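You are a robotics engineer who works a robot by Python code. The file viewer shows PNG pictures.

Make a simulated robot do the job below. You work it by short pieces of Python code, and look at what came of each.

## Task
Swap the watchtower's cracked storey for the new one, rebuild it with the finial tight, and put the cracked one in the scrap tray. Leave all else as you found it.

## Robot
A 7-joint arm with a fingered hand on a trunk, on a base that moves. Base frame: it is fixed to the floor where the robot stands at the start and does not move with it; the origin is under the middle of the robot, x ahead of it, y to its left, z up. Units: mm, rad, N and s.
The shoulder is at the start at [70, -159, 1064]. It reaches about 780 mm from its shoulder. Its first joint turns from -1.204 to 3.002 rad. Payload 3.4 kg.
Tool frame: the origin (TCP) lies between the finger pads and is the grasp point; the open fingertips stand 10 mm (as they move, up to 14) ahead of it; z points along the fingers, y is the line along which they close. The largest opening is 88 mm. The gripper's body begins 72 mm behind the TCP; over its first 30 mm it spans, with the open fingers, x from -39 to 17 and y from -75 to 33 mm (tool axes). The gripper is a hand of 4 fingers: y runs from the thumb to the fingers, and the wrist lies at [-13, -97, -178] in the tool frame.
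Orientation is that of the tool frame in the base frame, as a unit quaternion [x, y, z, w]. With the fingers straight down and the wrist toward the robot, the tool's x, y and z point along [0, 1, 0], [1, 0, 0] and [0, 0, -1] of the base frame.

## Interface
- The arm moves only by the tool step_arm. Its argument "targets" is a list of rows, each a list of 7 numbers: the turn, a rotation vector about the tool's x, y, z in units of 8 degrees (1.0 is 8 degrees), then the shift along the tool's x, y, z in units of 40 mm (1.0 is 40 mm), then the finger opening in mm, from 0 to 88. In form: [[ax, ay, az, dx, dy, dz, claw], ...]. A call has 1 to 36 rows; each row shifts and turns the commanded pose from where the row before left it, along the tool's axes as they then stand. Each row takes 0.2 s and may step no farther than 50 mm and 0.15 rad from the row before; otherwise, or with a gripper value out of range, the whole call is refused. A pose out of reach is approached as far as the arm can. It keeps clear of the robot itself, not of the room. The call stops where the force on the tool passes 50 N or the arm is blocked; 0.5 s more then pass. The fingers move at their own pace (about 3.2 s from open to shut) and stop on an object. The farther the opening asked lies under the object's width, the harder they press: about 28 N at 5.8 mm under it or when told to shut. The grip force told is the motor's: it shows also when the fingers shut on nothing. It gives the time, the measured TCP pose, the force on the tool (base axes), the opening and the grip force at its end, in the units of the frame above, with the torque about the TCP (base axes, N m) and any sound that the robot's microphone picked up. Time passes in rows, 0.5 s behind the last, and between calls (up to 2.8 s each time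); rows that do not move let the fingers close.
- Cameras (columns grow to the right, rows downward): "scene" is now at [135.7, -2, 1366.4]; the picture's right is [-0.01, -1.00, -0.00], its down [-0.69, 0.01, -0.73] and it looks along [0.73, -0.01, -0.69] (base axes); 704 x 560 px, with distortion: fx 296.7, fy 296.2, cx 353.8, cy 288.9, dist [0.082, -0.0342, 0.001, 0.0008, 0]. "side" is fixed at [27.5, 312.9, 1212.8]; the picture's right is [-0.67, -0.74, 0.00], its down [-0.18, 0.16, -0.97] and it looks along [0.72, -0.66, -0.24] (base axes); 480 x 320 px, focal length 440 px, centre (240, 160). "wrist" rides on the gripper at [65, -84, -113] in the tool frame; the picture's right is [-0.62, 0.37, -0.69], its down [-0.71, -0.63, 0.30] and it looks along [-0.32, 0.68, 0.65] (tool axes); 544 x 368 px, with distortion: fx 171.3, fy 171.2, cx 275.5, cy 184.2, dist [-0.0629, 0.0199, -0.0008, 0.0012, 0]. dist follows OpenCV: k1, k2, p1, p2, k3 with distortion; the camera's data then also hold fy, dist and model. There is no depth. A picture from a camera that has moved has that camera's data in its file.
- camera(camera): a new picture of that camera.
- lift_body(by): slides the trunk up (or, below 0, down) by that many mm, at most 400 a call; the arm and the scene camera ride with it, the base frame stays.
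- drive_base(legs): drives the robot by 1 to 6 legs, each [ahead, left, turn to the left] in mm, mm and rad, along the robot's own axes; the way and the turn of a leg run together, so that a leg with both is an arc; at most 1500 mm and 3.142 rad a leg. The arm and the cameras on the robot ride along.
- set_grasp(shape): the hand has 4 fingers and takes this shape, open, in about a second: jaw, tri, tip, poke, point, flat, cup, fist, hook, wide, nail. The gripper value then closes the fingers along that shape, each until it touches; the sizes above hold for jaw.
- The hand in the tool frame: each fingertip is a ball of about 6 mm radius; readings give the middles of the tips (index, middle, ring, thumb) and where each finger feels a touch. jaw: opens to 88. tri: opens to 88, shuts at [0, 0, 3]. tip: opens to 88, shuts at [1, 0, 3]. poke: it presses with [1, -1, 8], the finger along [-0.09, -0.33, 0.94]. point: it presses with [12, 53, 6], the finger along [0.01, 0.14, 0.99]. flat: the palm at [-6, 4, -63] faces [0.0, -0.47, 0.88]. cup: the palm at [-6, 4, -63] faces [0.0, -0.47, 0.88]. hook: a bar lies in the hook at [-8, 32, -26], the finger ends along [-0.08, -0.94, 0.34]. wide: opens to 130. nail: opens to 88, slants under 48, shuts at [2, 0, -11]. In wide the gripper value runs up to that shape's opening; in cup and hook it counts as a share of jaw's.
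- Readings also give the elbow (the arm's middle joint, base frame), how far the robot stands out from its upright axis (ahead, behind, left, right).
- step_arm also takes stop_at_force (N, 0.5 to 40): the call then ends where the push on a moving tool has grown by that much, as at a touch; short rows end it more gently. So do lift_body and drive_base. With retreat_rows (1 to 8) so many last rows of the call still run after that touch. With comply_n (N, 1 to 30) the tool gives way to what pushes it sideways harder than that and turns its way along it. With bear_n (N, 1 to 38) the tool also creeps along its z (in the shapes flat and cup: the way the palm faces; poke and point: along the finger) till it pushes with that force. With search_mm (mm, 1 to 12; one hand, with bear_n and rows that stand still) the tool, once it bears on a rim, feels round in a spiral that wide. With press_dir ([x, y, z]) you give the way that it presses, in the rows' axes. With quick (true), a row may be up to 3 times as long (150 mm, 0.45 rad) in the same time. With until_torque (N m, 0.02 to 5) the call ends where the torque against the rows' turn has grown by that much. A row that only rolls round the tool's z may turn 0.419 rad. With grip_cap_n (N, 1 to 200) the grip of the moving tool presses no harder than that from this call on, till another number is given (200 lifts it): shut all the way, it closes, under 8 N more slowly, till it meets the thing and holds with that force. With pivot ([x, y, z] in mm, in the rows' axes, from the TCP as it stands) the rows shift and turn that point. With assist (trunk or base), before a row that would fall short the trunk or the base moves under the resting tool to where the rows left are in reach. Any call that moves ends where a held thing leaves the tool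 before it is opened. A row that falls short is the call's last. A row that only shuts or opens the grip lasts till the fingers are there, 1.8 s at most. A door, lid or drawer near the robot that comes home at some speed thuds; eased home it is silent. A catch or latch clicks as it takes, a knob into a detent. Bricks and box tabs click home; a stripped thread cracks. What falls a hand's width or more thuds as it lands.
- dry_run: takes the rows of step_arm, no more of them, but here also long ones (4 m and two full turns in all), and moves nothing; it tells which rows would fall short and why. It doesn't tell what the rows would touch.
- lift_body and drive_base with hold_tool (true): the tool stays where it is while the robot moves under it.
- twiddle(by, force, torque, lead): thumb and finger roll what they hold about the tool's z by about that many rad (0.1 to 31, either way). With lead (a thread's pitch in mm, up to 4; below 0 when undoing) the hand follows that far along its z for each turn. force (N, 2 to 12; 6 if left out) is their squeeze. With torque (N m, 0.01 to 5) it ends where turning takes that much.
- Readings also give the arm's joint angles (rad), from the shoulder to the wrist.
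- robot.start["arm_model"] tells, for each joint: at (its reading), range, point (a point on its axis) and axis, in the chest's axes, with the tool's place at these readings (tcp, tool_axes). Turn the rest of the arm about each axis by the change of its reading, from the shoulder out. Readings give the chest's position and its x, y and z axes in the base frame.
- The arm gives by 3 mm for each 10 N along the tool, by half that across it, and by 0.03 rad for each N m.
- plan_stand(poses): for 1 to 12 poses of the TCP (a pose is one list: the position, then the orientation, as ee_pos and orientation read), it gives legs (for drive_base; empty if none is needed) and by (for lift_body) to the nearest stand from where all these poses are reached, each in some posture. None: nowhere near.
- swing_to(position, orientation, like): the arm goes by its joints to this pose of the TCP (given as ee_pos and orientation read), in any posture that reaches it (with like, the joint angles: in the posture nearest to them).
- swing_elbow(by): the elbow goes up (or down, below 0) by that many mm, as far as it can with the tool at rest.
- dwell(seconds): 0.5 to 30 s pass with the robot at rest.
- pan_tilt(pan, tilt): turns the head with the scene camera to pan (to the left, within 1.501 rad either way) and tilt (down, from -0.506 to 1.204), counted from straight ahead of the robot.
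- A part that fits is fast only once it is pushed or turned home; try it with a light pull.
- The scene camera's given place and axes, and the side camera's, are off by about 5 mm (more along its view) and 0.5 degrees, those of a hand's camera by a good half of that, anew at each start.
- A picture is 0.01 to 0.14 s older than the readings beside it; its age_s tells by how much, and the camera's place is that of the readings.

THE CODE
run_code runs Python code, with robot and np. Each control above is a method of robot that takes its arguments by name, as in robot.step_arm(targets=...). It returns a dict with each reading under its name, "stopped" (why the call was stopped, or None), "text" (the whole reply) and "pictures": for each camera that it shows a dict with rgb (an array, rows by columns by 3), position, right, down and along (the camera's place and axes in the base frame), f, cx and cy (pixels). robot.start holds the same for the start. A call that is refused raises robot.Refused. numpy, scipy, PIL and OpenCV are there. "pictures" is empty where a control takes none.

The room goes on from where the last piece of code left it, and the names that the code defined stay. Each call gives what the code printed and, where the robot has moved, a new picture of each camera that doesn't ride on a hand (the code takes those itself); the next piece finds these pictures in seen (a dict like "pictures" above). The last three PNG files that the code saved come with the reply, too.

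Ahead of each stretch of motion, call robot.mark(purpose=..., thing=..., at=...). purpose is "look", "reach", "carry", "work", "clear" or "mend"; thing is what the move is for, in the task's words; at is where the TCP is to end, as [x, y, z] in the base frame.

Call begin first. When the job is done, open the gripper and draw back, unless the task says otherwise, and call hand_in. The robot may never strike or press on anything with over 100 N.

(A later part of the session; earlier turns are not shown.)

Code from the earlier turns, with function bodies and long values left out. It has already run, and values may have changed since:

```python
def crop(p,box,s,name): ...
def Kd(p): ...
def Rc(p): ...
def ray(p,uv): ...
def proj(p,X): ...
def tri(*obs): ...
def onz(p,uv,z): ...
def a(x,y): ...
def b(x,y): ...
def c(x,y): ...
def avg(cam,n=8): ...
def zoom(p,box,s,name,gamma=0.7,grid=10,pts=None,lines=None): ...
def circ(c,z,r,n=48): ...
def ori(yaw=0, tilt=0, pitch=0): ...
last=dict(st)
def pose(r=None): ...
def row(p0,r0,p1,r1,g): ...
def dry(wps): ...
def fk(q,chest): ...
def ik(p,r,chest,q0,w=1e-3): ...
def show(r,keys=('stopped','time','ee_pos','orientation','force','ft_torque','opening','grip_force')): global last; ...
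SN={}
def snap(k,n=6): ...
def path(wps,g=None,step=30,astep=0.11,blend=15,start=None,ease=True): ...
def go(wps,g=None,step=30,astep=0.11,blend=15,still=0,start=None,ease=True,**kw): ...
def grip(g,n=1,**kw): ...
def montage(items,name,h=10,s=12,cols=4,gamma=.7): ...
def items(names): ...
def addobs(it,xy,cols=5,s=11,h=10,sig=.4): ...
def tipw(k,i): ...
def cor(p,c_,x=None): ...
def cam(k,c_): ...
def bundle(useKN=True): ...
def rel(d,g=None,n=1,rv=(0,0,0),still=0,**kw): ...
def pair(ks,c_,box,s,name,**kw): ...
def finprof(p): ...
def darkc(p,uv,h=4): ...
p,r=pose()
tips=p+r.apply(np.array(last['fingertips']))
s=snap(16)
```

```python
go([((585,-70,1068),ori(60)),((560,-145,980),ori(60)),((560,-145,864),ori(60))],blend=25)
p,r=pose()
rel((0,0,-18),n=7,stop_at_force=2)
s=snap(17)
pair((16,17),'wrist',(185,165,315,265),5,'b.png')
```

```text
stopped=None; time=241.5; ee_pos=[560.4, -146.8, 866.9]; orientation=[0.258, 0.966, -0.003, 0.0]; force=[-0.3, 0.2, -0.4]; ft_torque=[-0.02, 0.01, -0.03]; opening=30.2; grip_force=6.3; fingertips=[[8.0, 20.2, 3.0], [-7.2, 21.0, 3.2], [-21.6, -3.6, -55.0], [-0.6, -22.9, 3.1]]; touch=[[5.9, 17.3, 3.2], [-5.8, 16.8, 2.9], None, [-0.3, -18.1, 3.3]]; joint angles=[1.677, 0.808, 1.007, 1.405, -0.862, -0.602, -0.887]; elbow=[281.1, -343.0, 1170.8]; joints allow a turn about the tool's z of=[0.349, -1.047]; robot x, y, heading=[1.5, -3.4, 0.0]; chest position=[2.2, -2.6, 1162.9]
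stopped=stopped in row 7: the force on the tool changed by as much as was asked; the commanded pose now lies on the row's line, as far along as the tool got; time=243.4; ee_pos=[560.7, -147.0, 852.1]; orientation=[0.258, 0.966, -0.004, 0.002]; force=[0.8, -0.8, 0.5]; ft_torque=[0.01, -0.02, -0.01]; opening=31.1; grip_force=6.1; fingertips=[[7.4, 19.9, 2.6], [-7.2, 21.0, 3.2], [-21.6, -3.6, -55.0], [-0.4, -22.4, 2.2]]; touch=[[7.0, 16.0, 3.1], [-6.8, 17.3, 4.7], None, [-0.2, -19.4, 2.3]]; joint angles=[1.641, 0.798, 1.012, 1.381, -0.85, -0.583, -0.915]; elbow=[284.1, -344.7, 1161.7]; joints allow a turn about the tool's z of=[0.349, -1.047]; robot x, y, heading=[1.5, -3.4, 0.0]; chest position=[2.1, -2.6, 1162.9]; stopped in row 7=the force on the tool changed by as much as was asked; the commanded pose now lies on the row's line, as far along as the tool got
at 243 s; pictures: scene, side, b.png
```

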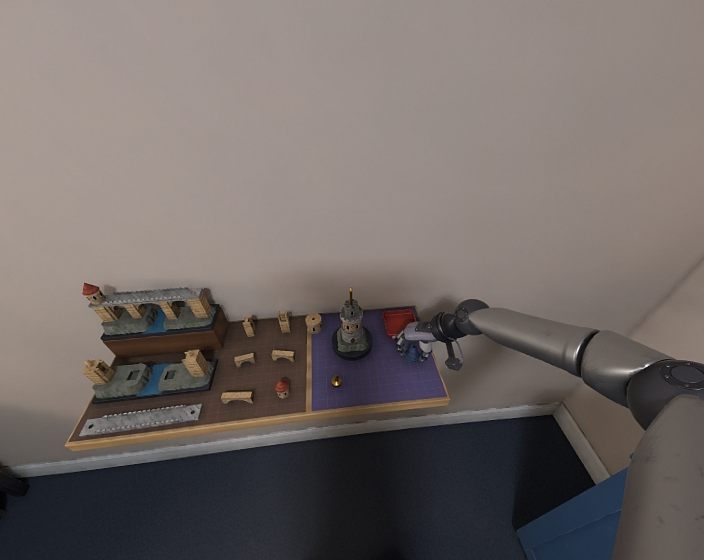

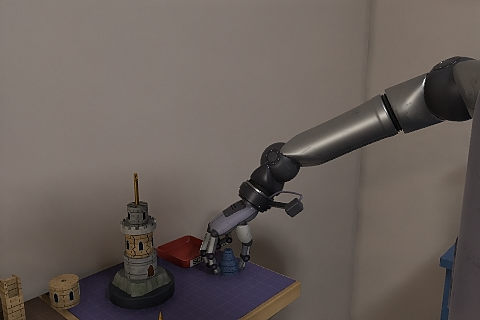

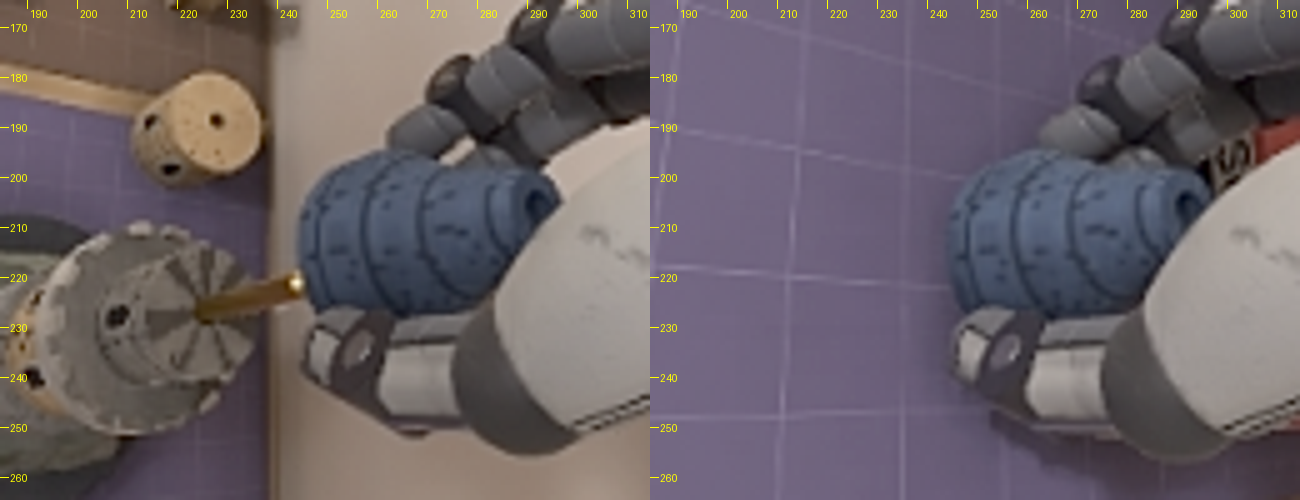

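```python
ROOF=pose()
robot.mark(purpose='clear',thing='watchtower roof',at=[560,-147,920])
grip(50)
s=snap(18)
robot.mark(purpose='reach',thing='watchtower gallery',at=[600,0.5,983])
go([((560.7,-147,930),ori(60)),((570,-110,1062),ori(60)),((600,0.5,1062),ori(60))],blend=18,step=28)
s=snap(19)
go([((600,0.4,1030),ori(60)),((600,0.4,983),ori(60))],step=16,blend=4)
s=snap(20)
p,r=pose();tips=p+r.apply(np.array(last['fingertips']))
zoom(s['side'],(100,140,175,240),10,'a.png',pts=proj(cam(20,'side'),tips))
zoom(s['wrist'],(200,160,330,280),7,'b.png',lines=[proj(cam(20,'wrist'),circ(p,z,r)) for z,r in[(990,15.8),(962,27)]])
```

```text
stopped=None; time=245.0; ee_pos=[560.8, -146.3, 851.7]; orientation=[0.258, 0.966, -0.004, 0.002]; force=[0.0, -1.6, 0.1]; mean force=[-0.26, 0.07, 0.11]; ft_torque=[-0.02, -0.02, -0.02]; opening=51.1; grip_force=0.0; fingertips=[[8.0, 31.1, 2.9], [-7.7, 32.0, 2.5], [-21.8, -6.3, -47.5], [0.3, -31.2, 3.6]]; joint angles=[1.642, 0.799, 1.012, 1.381, -0.85, -0.585, -0.916]; elbow=[281.7, -342.4, 1164.9]; joints allow a turn about the tool's z of=[0.349, -1.047]; robot x, y, heading=[1.5, -3.4, 0.0]; chest position=[2.0, -2.5, 1162.9]
stopped=None; time=248.4; ee_pos=[600.8, -0.6, 1064.5]; orientation=[0.258, 0.966, 0.002, -0.001]; force=[-0.2, 0.6, -0.1]; ft_torque=[0.01, 0.0, -0.01]; opening=50.2; grip_force=0.1; fingertips=[[8.0, 31.1, 2.9], [-8.0, 31.4, 2.9], [-21.8, -6.3, -47.5], [0.3, -31.2, 3.6]]; joint angles=[2.002, 0.421, 1.089, 1.204, -0.791, -0.871, -0.517]; elbow=[318.2, -250.8, 1265.6]; joints allow a turn about the tool's z of=[1.745, -0.698]; robot x, y, heading=[1.5, -3.4, 0.0]; chest position=[1.7, -1.4, 1164.9]
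stopped=None; time=250.2; ee_pos=[600.7, -0.3, 981.4]; orientation=[0.258, 0.966, 0.002, -0.001]; force=[-0.1, -0.1, 0.4]; ft_torque=[-0.01, 0.03, -0.01]; opening=50.2; grip_force=0.1; fingertips=[[8.0, 31.1, 2.9], [-8.0, 31.4, 2.9], [-21.8, -6.3, -47.5], [0.3, -31.2, 3.6]]; joint angles=[1.885, 0.424, 1.021, 1.258, -0.819, -0.696, -0.548]; elbow=[327.7, -250.0, 1231.4]; joints allow a turn about the tool's z of=[1.222, -0.698]; robot x, y, heading=[1.5, -3.4, 0.0]; chest position=[1.7, -1.4, 1164.9]
at 250 s; pictures: scene, side, a.png, b.png
```

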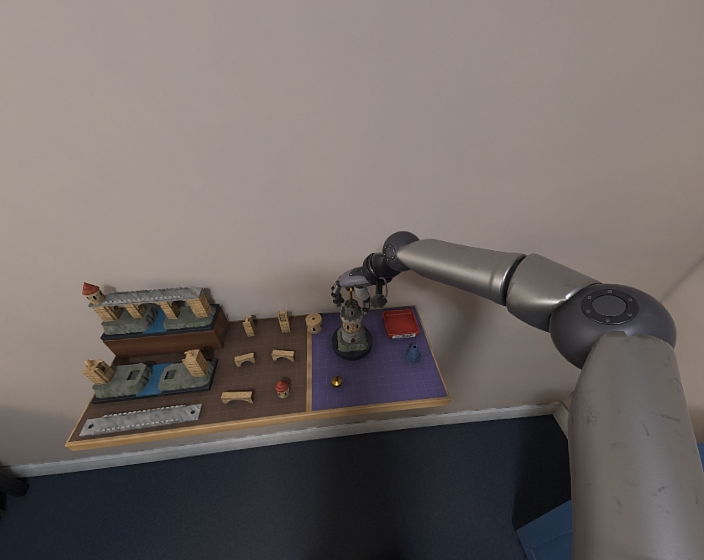

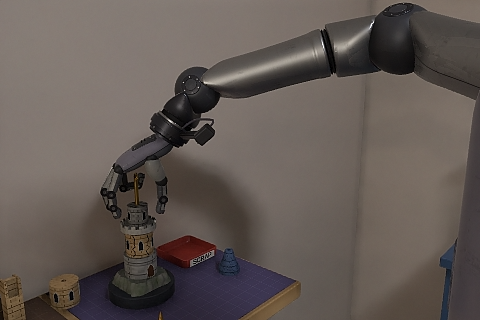

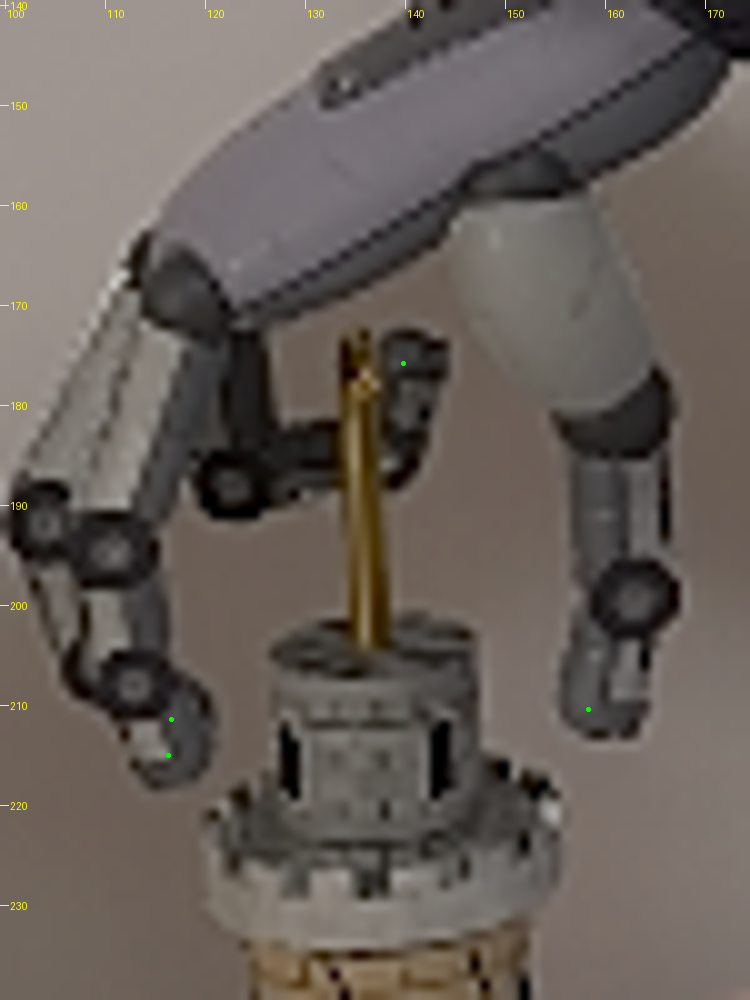

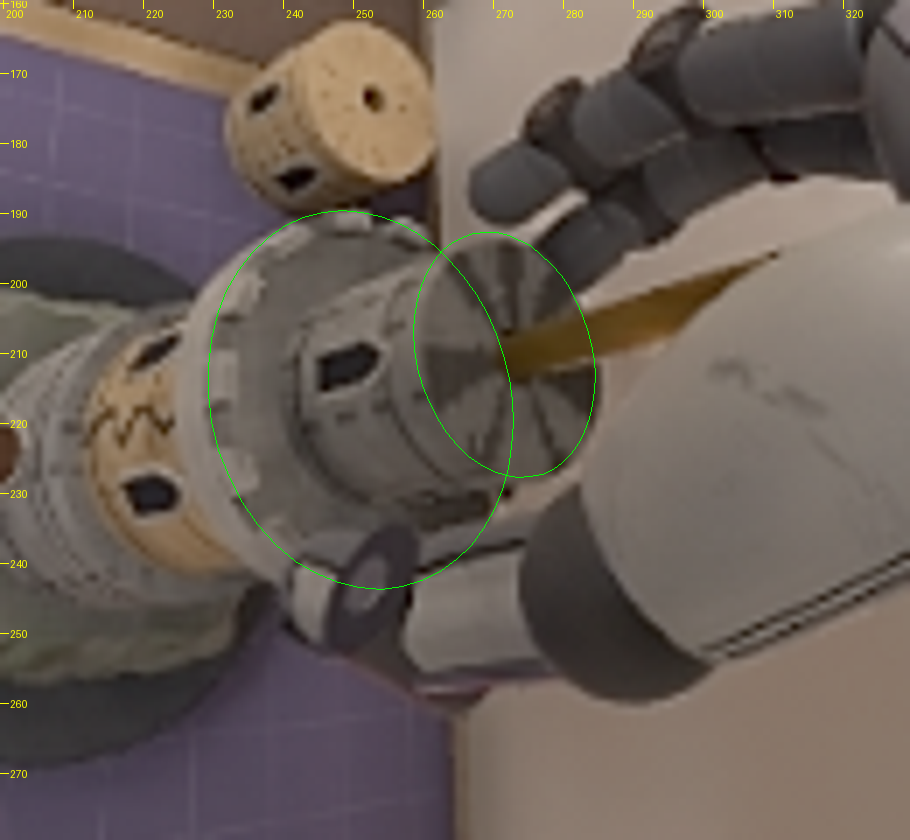

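```python
rel((0,0.3,0),g=17,n=1,still=7,grip_cap_n=6)
s=snap(21)
robot.mark(purpose='carry',thing='watchtower gallery',at=[495,-65,871])
rel((0,-0.6,45),n=8,stop_at_force=6)
s=snap(22)
pair((21,22),'side',(100,120,175,280),6,'a.png')
pair((21,22),'wrist',(185,165,315,265),5,'b.png')
```

```text
stopped=None; time=252.6; ee_pos=[601.0, 0.0, 981.3]; orientation=[0.258, 0.966, 0.002, -0.001]; force=[0.6, 0.1, -0.4]; mean force=[0.58, 0.66, -0.1]; ft_torque=[0.01, 0.01, -0.01]; opening=25.7; grip_force=6.1; fingertips=[[7.8, 17.8, 3.3], [-7.9, 17.8, 2.1], [-21.2, -5.0, -54.0], [-0.1, -19.6, 2.9]]; touch=[[6.4, 14.0, 2.4], [-5.6, 14.1, 3.1], None, [-0.2, -15.2, 1.3]]; joint angles=[1.885, 0.422, 1.021, 1.257, -0.819, -0.696, -0.548]; elbow=[327.3, -250.5, 1232.6]; joints allow a turn about the tool's z of=[1.222, -0.698]; robot x, y, heading=[1.5, -3.4, 0.0]; chest position=[1.9, -1.3, 1164.9]
stopped=None; time=254.9; ee_pos=[599.7, 0.2, 1027.8]; orientation=[0.259, 0.966, 0.001, -0.002]; force=[0.0, 0.2, -0.8]; ft_torque=[-0.02, 0.0, 0.01]; opening=25.3; grip_force=6.2; fingertips=[[7.8, 17.8, 3.3], [-7.9, 17.8, 2.1], [-20.7, -3.8, -54.8], [-0.1, -19.6, 2.9]]; touch=[[5.8, 14.2, 2.7], [-6.5, 14.3, 3.4], None, [0.0, -15.0, 2.0]]; joint angles=[1.965, 0.421, 1.037, 1.241, -0.784, -0.78, -0.534]; elbow=[320.9, -249.5, 1256.2]; joints allow a turn about the tool's z of=[1.396, -0.698]; robot x, y, heading=[1.5, -3.4, 0.0]; chest position=[1.7, -1.4, 1164.9]
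at 255 s; pictures: scene, side, a.png, b.png
```

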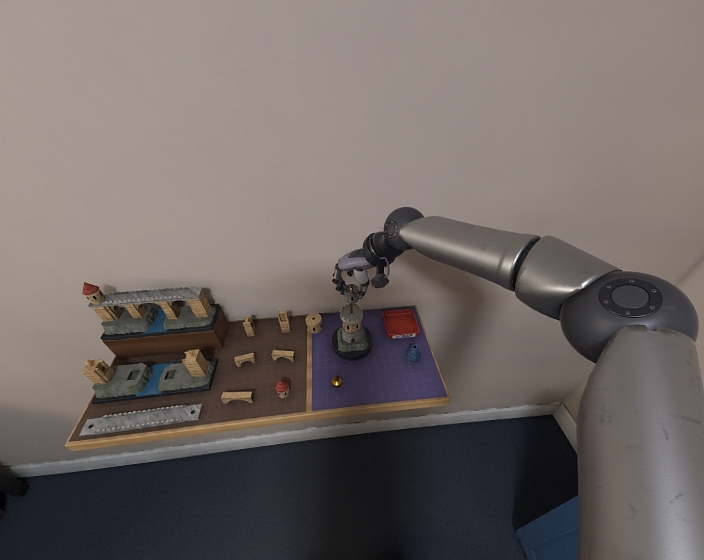

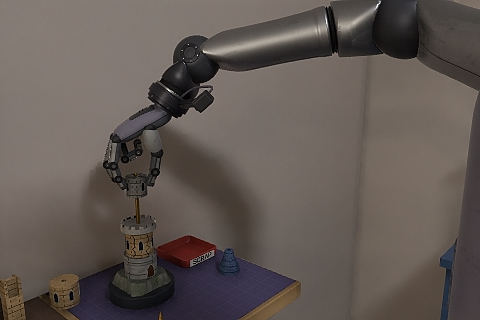

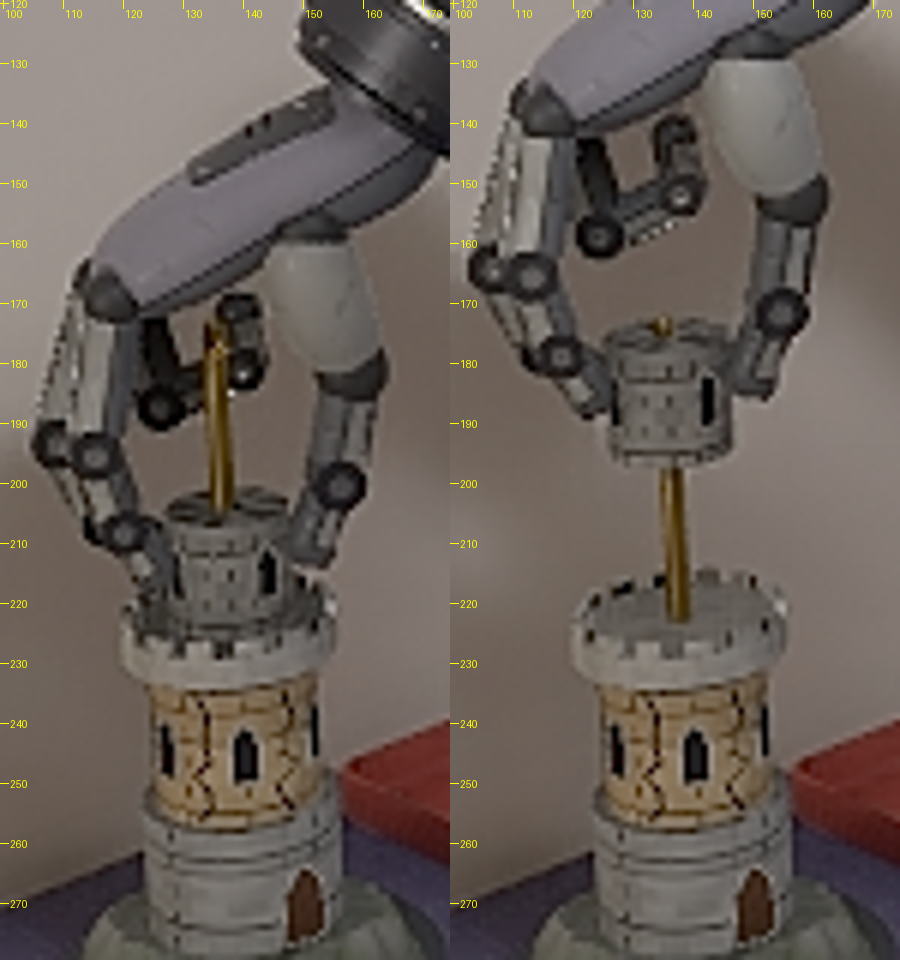

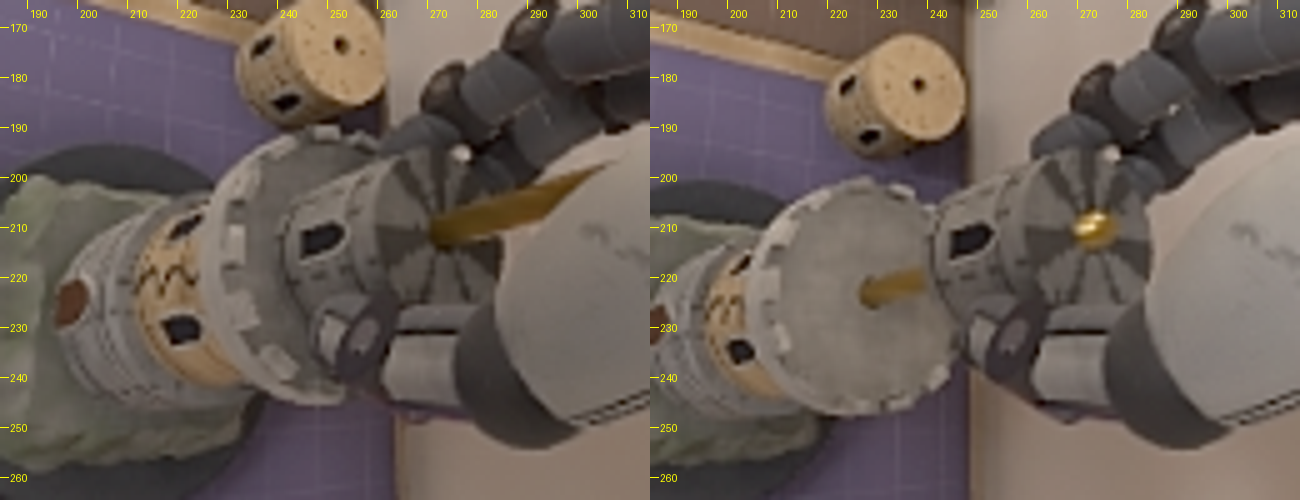

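```python
robot.mark(purpose='carry',thing='watchtower upper storey',at=[495,-65,864])
rel((0,0,46),n=8,stop_at_force=6)
s=snap(23)
assert last['stopped'] is None and last['ee_pos'][2]>1070
go([((550,-30,1078),ori(60)),((495,-65,1010),ori(60)),((495,-65,876),ori(60))],blend=20)
rel((0,0,-20),n=8,stop_at_force=2)
s=snap(24)
pair((23,24),'wrist',(185,165,315,265),5,'b.png')
```

```text
stopped=None; time=257.2; ee_pos=[598.9, -0.1, 1071.9]; orientation=[0.259, 0.966, 0.001, -0.002]; force=[-0.1, -0.2, -1.5]; ft_torque=[-0.01, -0.01, -0.02]; opening=26.2; grip_force=5.7; fingertips=[[6.7, 18.0, 2.9], [-7.9, 17.8, 2.1], [-20.7, -3.8, -54.8], [1.3, -19.6, 2.2]]; touch=[[5.7, 14.3, 3.6], [-6.2, 14.3, 2.7], None, [1.1, -15.1, 2.0]]; joint angles=[2.023, 0.419, 1.079, 1.206, -0.773, -0.876, -0.515]; elbow=[316.7, -252.4, 1268.0]; joints allow a turn about the tool's z of=[1.745, -0.698]; robot x, y, heading=[1.5, -3.4, 0.0]; chest position=[1.6, -1.4, 1164.7]
stopped=None; time=260.0; ee_pos=[496.5, -66.3, 875.0]; orientation=[0.26, 0.966, 0.0, 0.002]; force=[-0.1, 0.1, -1.2]; ft_torque=[-0.02, 0.03, 0.0]; opening=27.5; grip_force=6.1; fingertips=[[6.7, 18.0, 2.9], [-7.9, 17.8, 2.1], [-20.7, -3.8, -54.8], [-0.7, -19.7, 1.7]]; touch=[[6.1, 14.5, 2.9], [-6.2, 13.6, 2.8], None, [-0.2, -16.5, 2.2]]; joint angles=[1.913, 0.719, 0.752, 1.791, -1.168, -0.319, -0.34]; elbow=[286.9, -329.2, 1217.1]; joints allow a turn about the tool's z of=[0.0, -2.793]; robot x, y, heading=[1.5, -3.4, 0.0]; chest position=[1.7, -2.1, 1164.3]
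stopped=stopped in row 8: the force on the tool changed by as much as was asked; the commanded pose now lies on the row's line, as far along as the tool got; time=262.0; ee_pos=[495.3, -65.1, 863.4]; orientation=[0.26, 0.966, 0.0, 0.002]; force=[0.8, -0.9, -0.3]; ft_torque=[0.03, -0.02, 0.01]; opening=27.6; grip_force=5.8; fingertips=[[7.2, 17.3, 2.5], [-7.9, 17.8, 2.1], [-20.7, -3.8, -54.8], [-0.7, -19.7, 1.7]]; touch=[[6.0, 14.0, 3.4], [-5.6, 13.8, 3.8], None, [-0.2, -16.0, 1.9]]; joint angles=[1.881, 0.703, 0.745, 1.772, -1.169, -0.293, -0.351]; elbow=[289.7, -322.2, 1215.8]; joints allow a turn about the tool's z of=[0.0, -2.793]; robot x, y, heading=[1.5, -3.4, 0.0]; chest position=[1.5, -2.0, 1164.3]; stopped in row 8=the force on the tool changed by as much as was asked; the commanded pose now lies on the row's line, as far along as the tool got
at 262 s; pictures: scene, side, b.png
```

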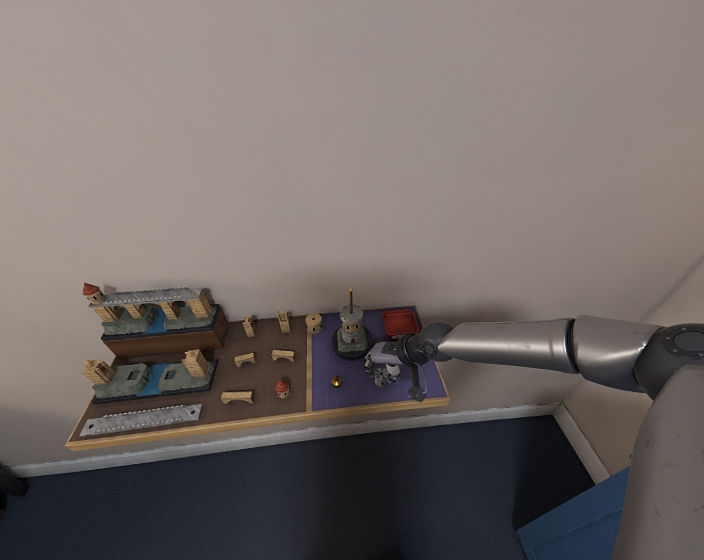

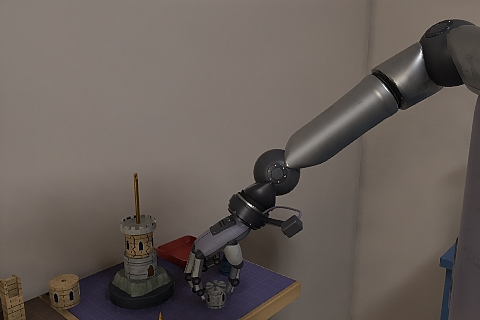

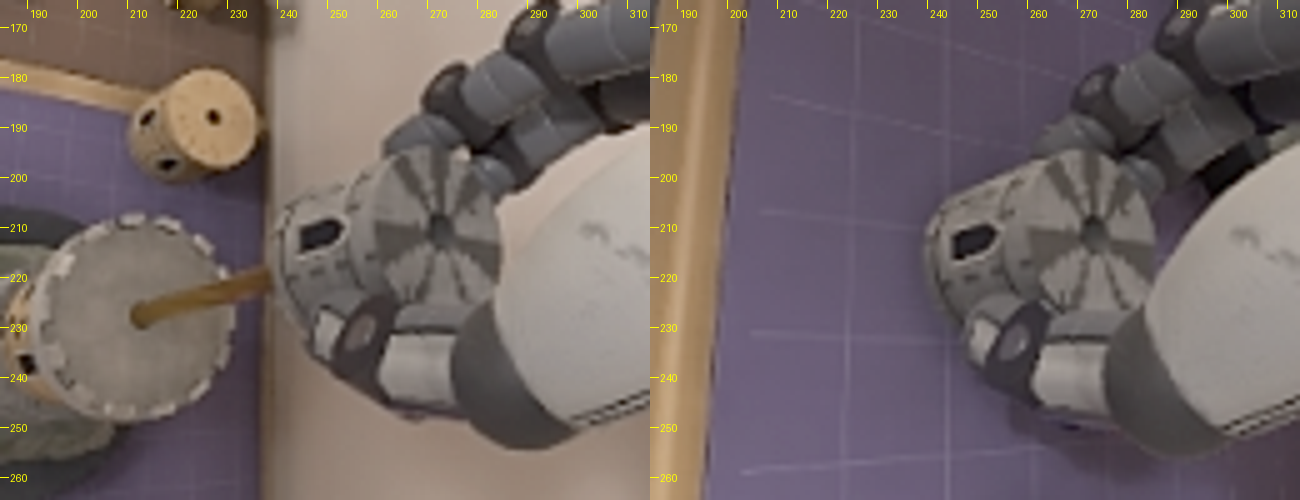

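```python
UP=pose()
C=(600.4,-0.1)
prof=[(952.5,27),(960.5,27),(964.5,27),(915.5,21)]
zoom(SN[24]['side'],(112,205,165,265),18,'a.png',grid=5,lines=[proj(cam(24,'side'),circ(C,z,r)) for z,r in prof])
zoom(SN[24]['side'],(112,205,165,265),18,'b.png',grid=5)
print(dry([((495,-65,920),ori(60)),((530,-45,1058),ori(60,12)),((600,0,1058),ori(60,20)),((600,0,959),ori(60,20)),((600,0,1065),ori(60,20)),((495,-65,1000),ori(60,20)),((495,-65,880),ori(60,20)),((530,-45,1058),ori(55,22)),((600,0,1058),ori(55,22)),((600,0,940),ori(55,22)),((600,0,1085),ori(55,22)),((660,-130,1000),ori(10,22)),((660,-130,875),ori(10,22))])['text'])
```

```text
every row is in reach
fingertips at the last pose, as now bent (base frame): [[676.0, -120.0, 874.0], [680.0, -134.0, 869.0], [664.0, -171.0, 918.0], [641.0, -133.0, 872.0]]
at 262 s; pictures: scene, side, a.png, b.png
```

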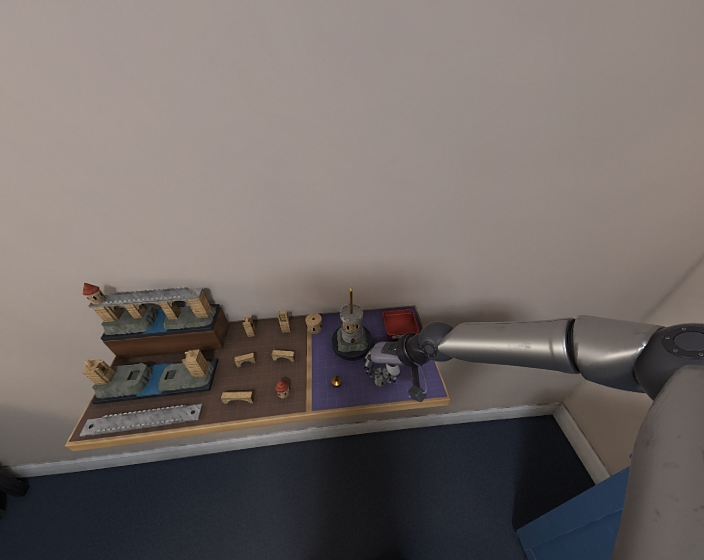

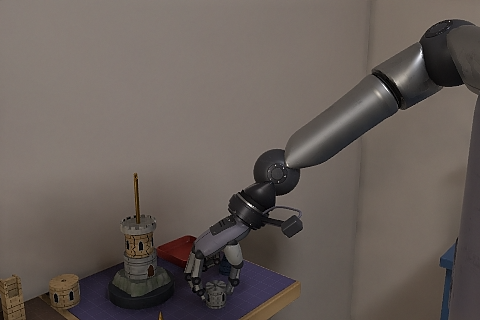

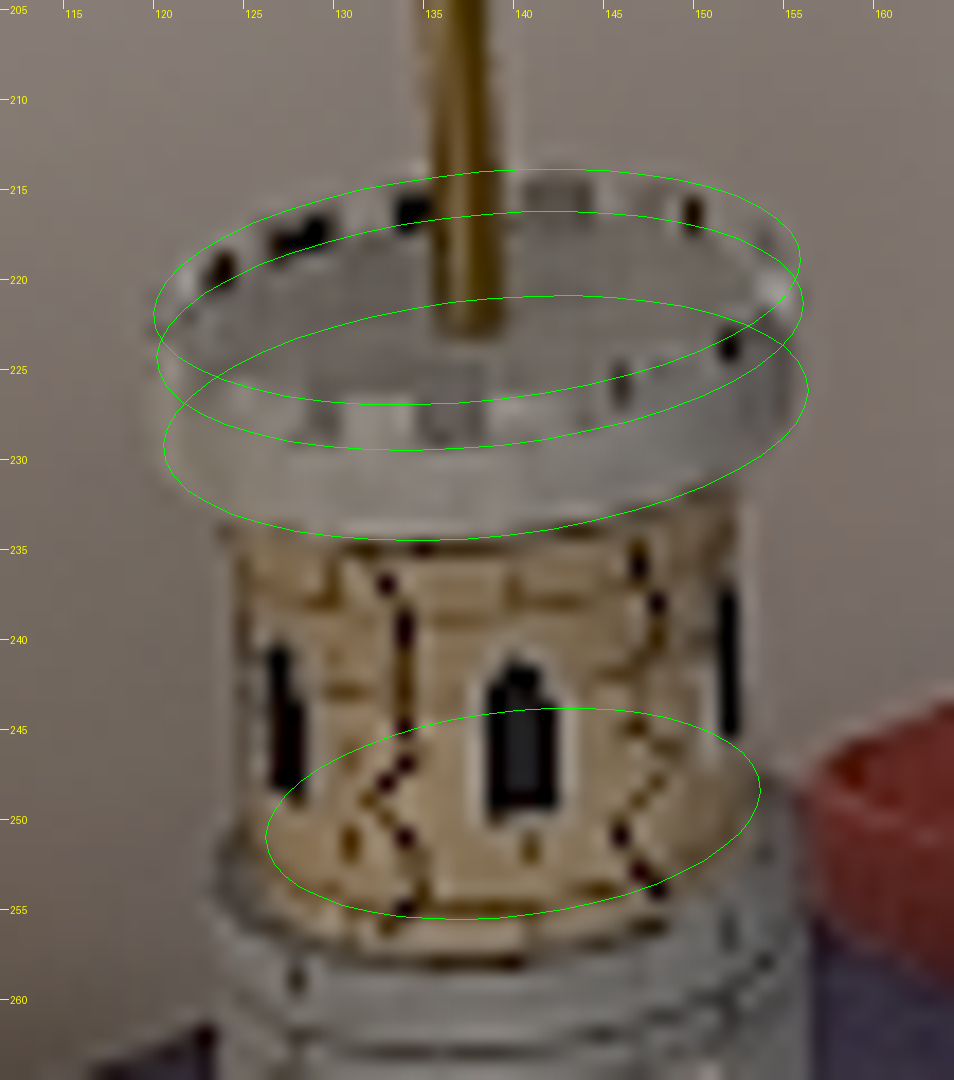

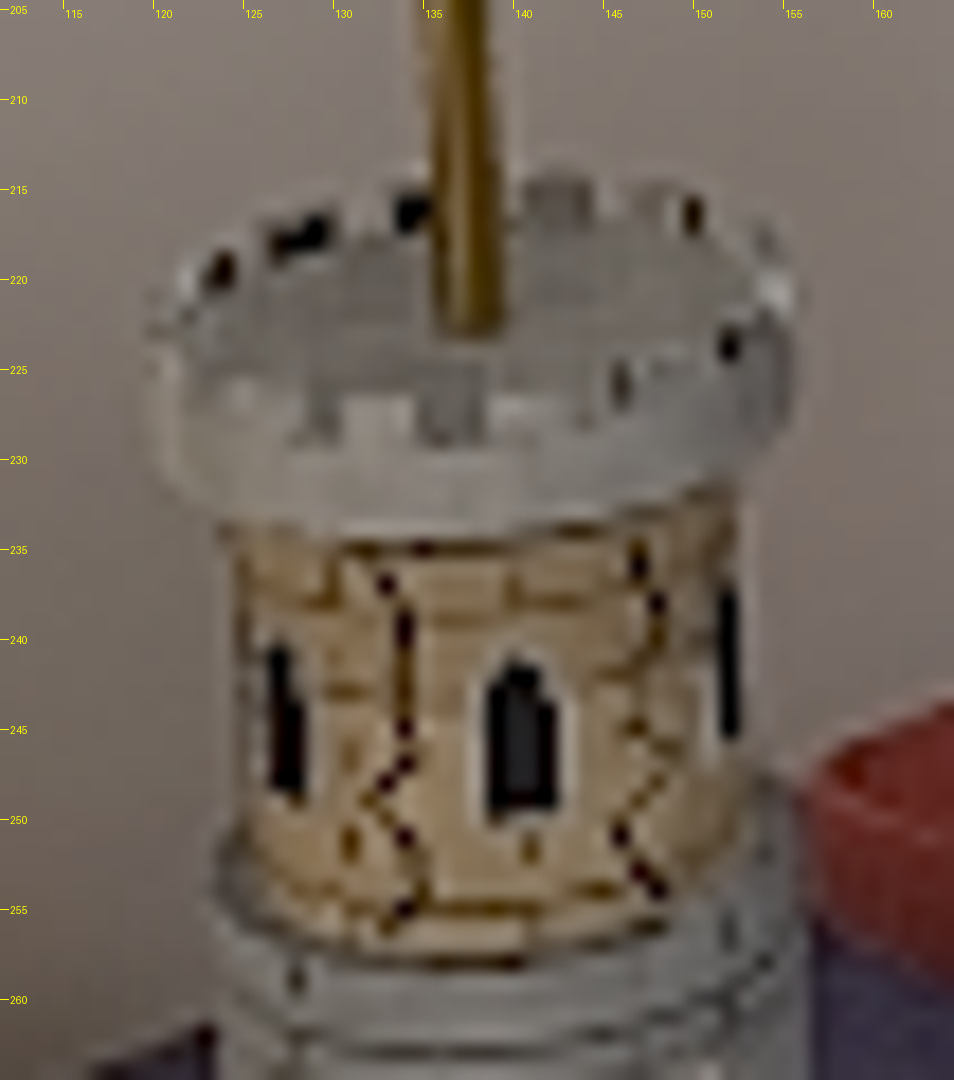

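```python
def tcp_for(c,r,off=(0,-0.7,2.8)): return np.array(c,float)-r.apply(off)
robot.mark(purpose='clear',thing='watchtower upper storey',at=[495,-65,920])
grip(46)
s=snap(25)
RG=ori(60,20);G=tcp_for((600.2,0,957.7),RG);print(G)
robot.mark(purpose='reach',thing='watchtower gallery',at=[float(x) for x in G])
go([((495.3,-65.1,920),ori(60)),((520,-50,1062),ori(60,14)),((G[0],G[1],1062),RG),((G[0],G[1],1005),RG)],g=70,blend=14,step=28)
s=snap(26)
p,r=pose();tips=p+r.apply(np.array(last['fingertips']));print(tips)
zoom(s['side'],(90,120,185,260),8,'a.png',pts=proj(cam(26,'side'),tips))
zoom(s['wrist'],(190,140,350,280),7,'b.png',lines=[proj(cam(26,'wrist'),circ(C,z,r)) for z,r in[(1040,2.5),(961,27)]])
```

```text
stopped=None; time=263.2; ee_pos=[495.2, -65.8, 862.4]; orientation=[0.26, 0.966, 0.0, 0.002]; force=[0.5, 1.4, 0.2]; mean force=[0.1, 0.17, -0.02]; ft_torque=[-0.01, 0.05, 0.03]; opening=44.9; grip_force=0.1; fingertips=[[7.3, 28.6, 2.7], [-7.8, 29.0, 2.7], [-20.5, -5.7, -47.9], [0.1, -29.5, 1.7]]; joint angles=[1.88, 0.707, 0.744, 1.772, -1.171, -0.291, -0.353]; elbow=[292.2, -323.6, 1210.8]; joints allow a turn about the tool's z of=[0.0, -2.793]; robot x, y, heading=[1.5, -3.4, 0.0]; chest position=[1.6, -2.1, 1164.3]
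[601.38   0.13 960.33]
stopped=None; time=266.7; ee_pos=[602.8, 0.1, 1005.1]; orientation=[0.252, 0.952, 0.044, -0.167]; force=[-0.7, 0.9, -0.3]; ft_torque=[-0.01, 0.03, 0.01]; opening=67.2; grip_force=0.0; fingertips=[[7.0, 42.1, 2.6], [-9.1, 40.0, 2.0], [-21.6, -5.6, -46.2], [0.2, -42.4, 2.8]]; joint angles=[1.74, 0.307, 1.161, 0.805, -0.52, -1.121, -0.705]; elbow=[341.5, -215.9, 1199.3]; joints allow a turn about the tool's z of=[2.094, -0.175]; robot x, y, heading=[1.5, -3.4, 0.0]; chest position=[2.1, -1.7, 1164.1]
[[ 617.14   40.38 1005.02]
 [ 629.43   30.96 1000.11]
 [ 631.35  -22.58 1041.2 ]
 [ 580.83  -36.19 1002.55]]
at 267 s; pictures: scene, side, a.png, b.png
```

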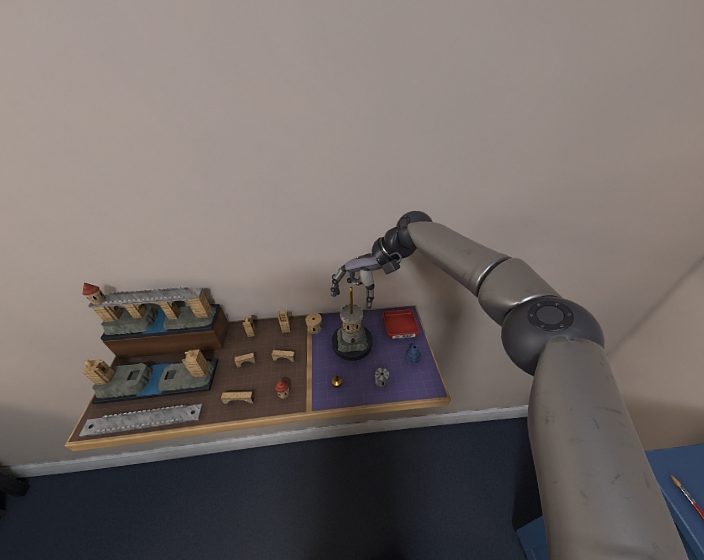

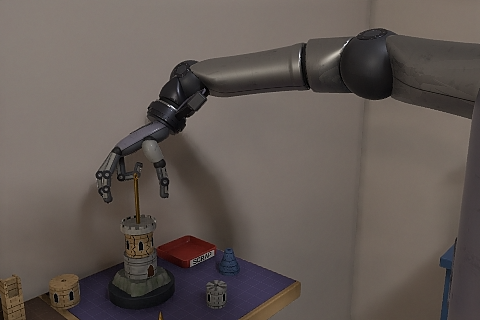

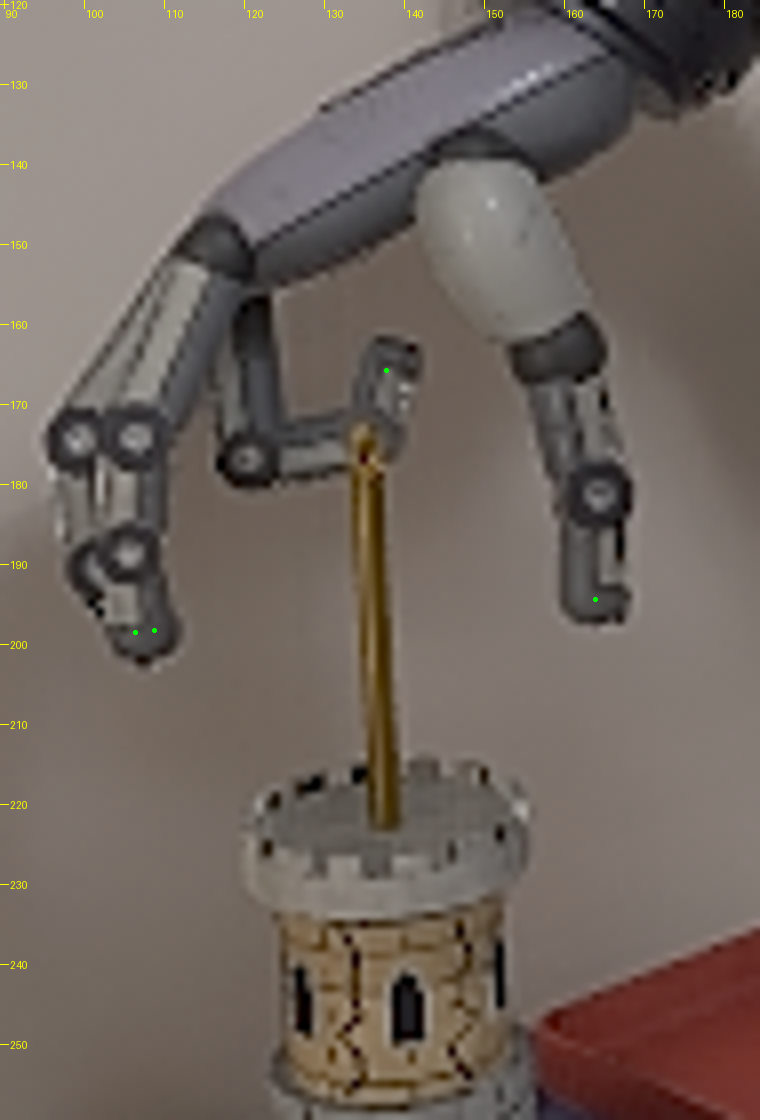

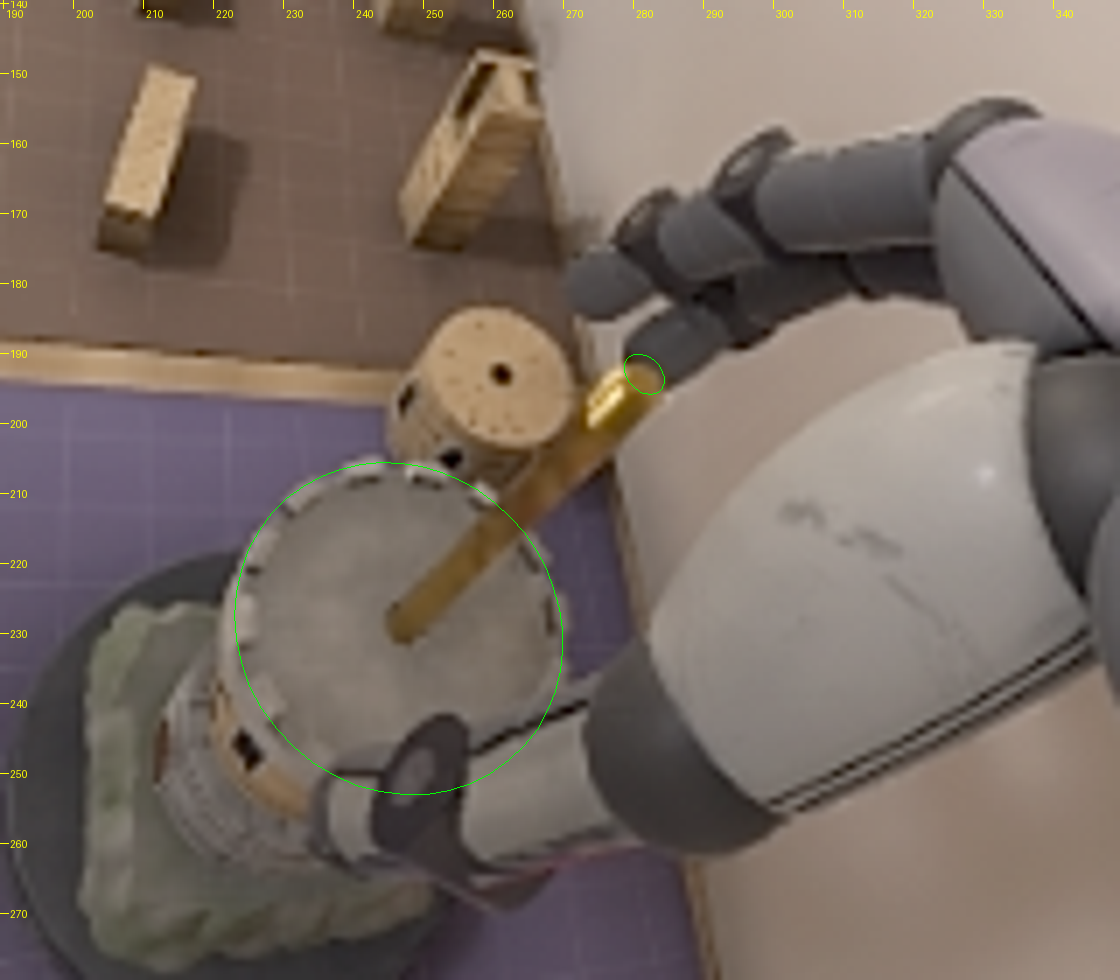

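```python
go([(G,RG)],step=8,stop_at_force=3)
s=snap(27)
p,r=pose();tips=p+r.apply(np.array(last['fingertips']));print(tips)
zoom(s['side'],(90,150,185,260),10,'a.png',pts=proj(cam(27,'side'),tips),lines=[proj(cam(27,'side'),[(tips[0]+tips[1])/2,tips[3]])])
zoom(s['wrist'],(190,120,350,280),6,'b.png',lines=[proj(cam(27,'wrist'),circ(C,z,r)) for z,r in[(1040,2.5),(961,27)]])
```

```text
stopped=None; time=269.0; ee_pos=[601.2, -0.4, 961.2]; orientation=[0.258, 0.951, 0.044, -0.168]; force=[-0.9, -0.3, -0.6]; ft_torque=[-0.02, 0.02, -0.01]; opening=67.2; grip_force=0.1; fingertips=[[7.0, 42.1, 2.6], [-9.1, 40.0, 2.0], [-21.6, -5.6, -46.2], [0.2, -42.4, 2.8]]; joint angles=[1.669, 0.311, 1.141, 0.822, -0.517, -1.044, -0.744]; elbow=[344.0, -220.1, 1176.6]; joints allow a turn about the tool's z of=[2.094, -0.175]; robot x, y, heading=[1.5, -3.4, 0.0]; chest position=[2.1, -1.7, 1164.1]
[[616.01  39.71 961.02]
 [628.18  30.14 956.09]
 [629.58 -23.36 997.25]
 [578.8  -36.43 958.76]]
at 269 s; pictures: scene, side, a.png, b.png
```

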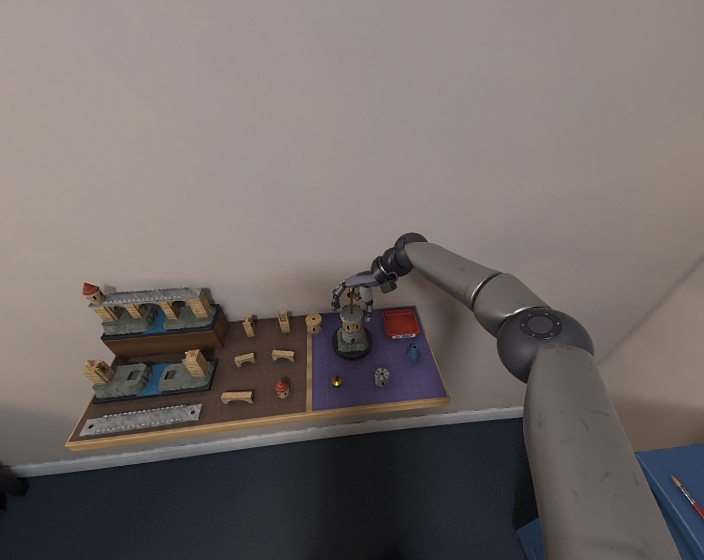

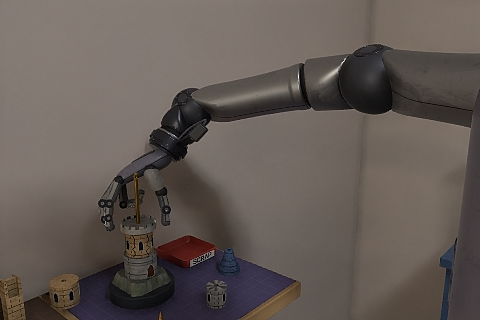

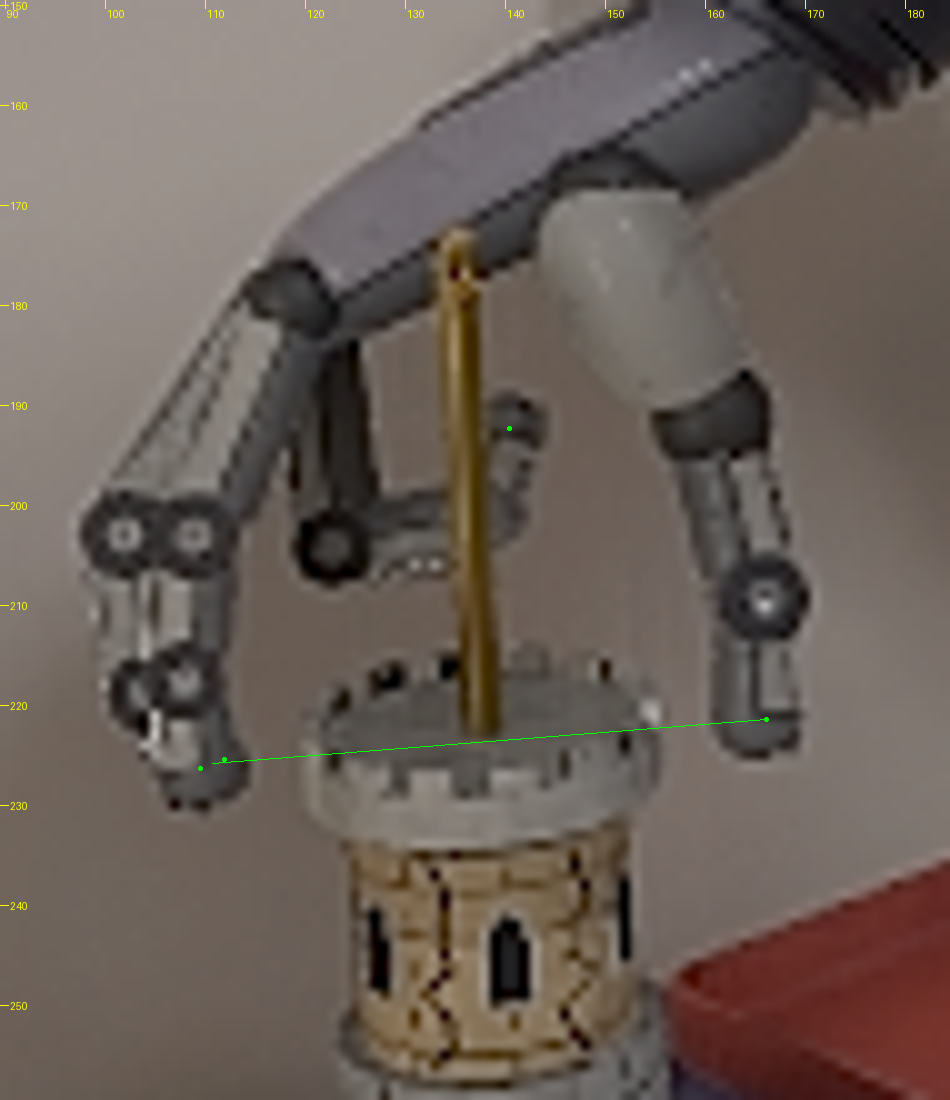

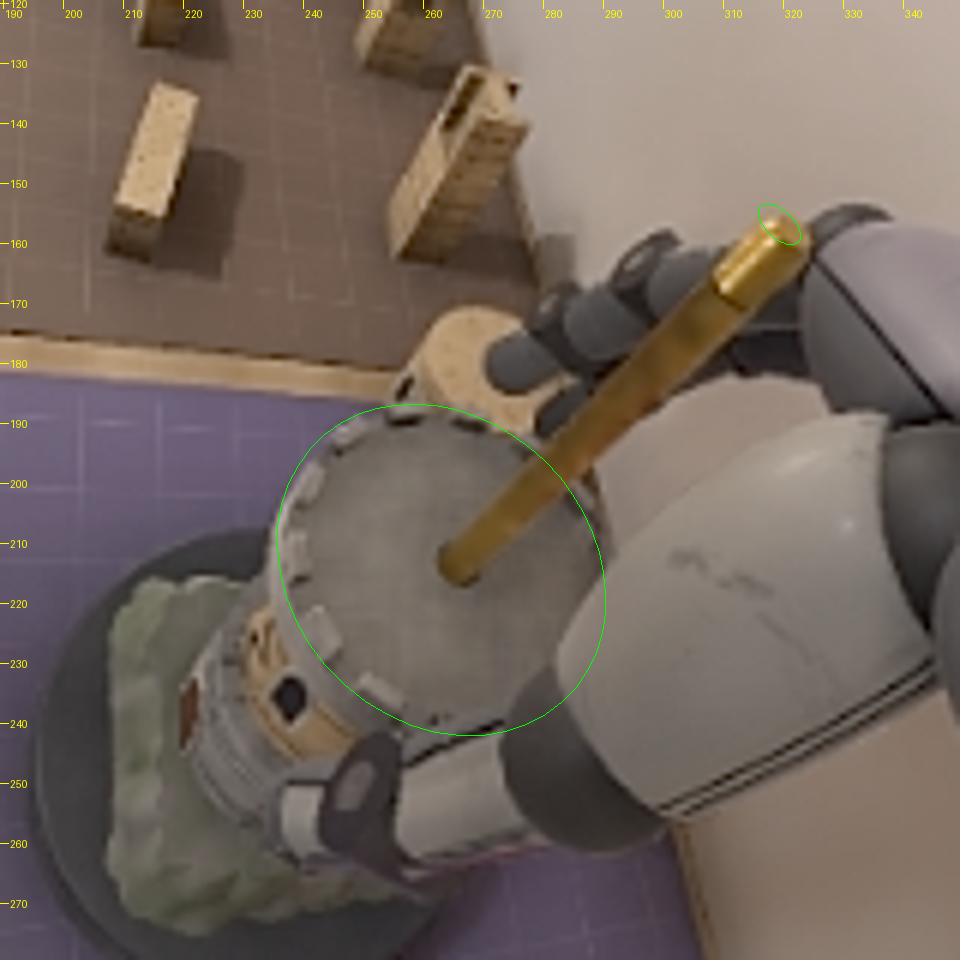

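```python
rel((0,0.4,-1.3),g=40,n=1,still=8,grip_cap_n=6)
s=snap(28)
def touches():
    p,r=pose();return np.array([p+r.apply(t) for t in last.get('touch',[]) if t is not None])
print(touches())
pair((27,28),'side',(100,165,175,265),8,'a.png')
pair((27,28),'wrist',(215,150,330,265),6,'b.png')
```

```text
stopped=None; time=270.9; ee_pos=[601.6, 1.1, 958.7]; orientation=[0.257, 0.951, 0.045, -0.168]; force=[-0.4, -0.7, -1.2]; mean force=[0.17, -0.54, 0.35]; ft_torque=[-0.02, -0.02, -0.02]; opening=47.8; grip_force=5.9; fingertips=[[8.2, 30.2, 3.3], [-8.4, 30.2, 3.4], [-20.6, -5.4, -54.3], [0.4, -30.1, 1.1]]; touch=[[5.6, 26.5, 2.9], [-6.5, 25.7, 4.0], None, [-0.5, -27.4, 2.1]]; joint angles=[1.667, 0.309, 1.141, 0.82, -0.517, -1.042, -0.745]; elbow=[342.2, -222.3, 1181.7]; joints allow a turn about the tool's z of=[2.094, -0.175]; robot x, y, heading=[1.5, -3.4, 0.0]; chest position=[1.9, -1.9, 1164.1]
[[609.54  27.14 957.87]
 [618.63  20.91 952.7 ]
 [587.59 -22.45 956.58]]
at 271 s; pictures: scene, side, a.png, b.png
```

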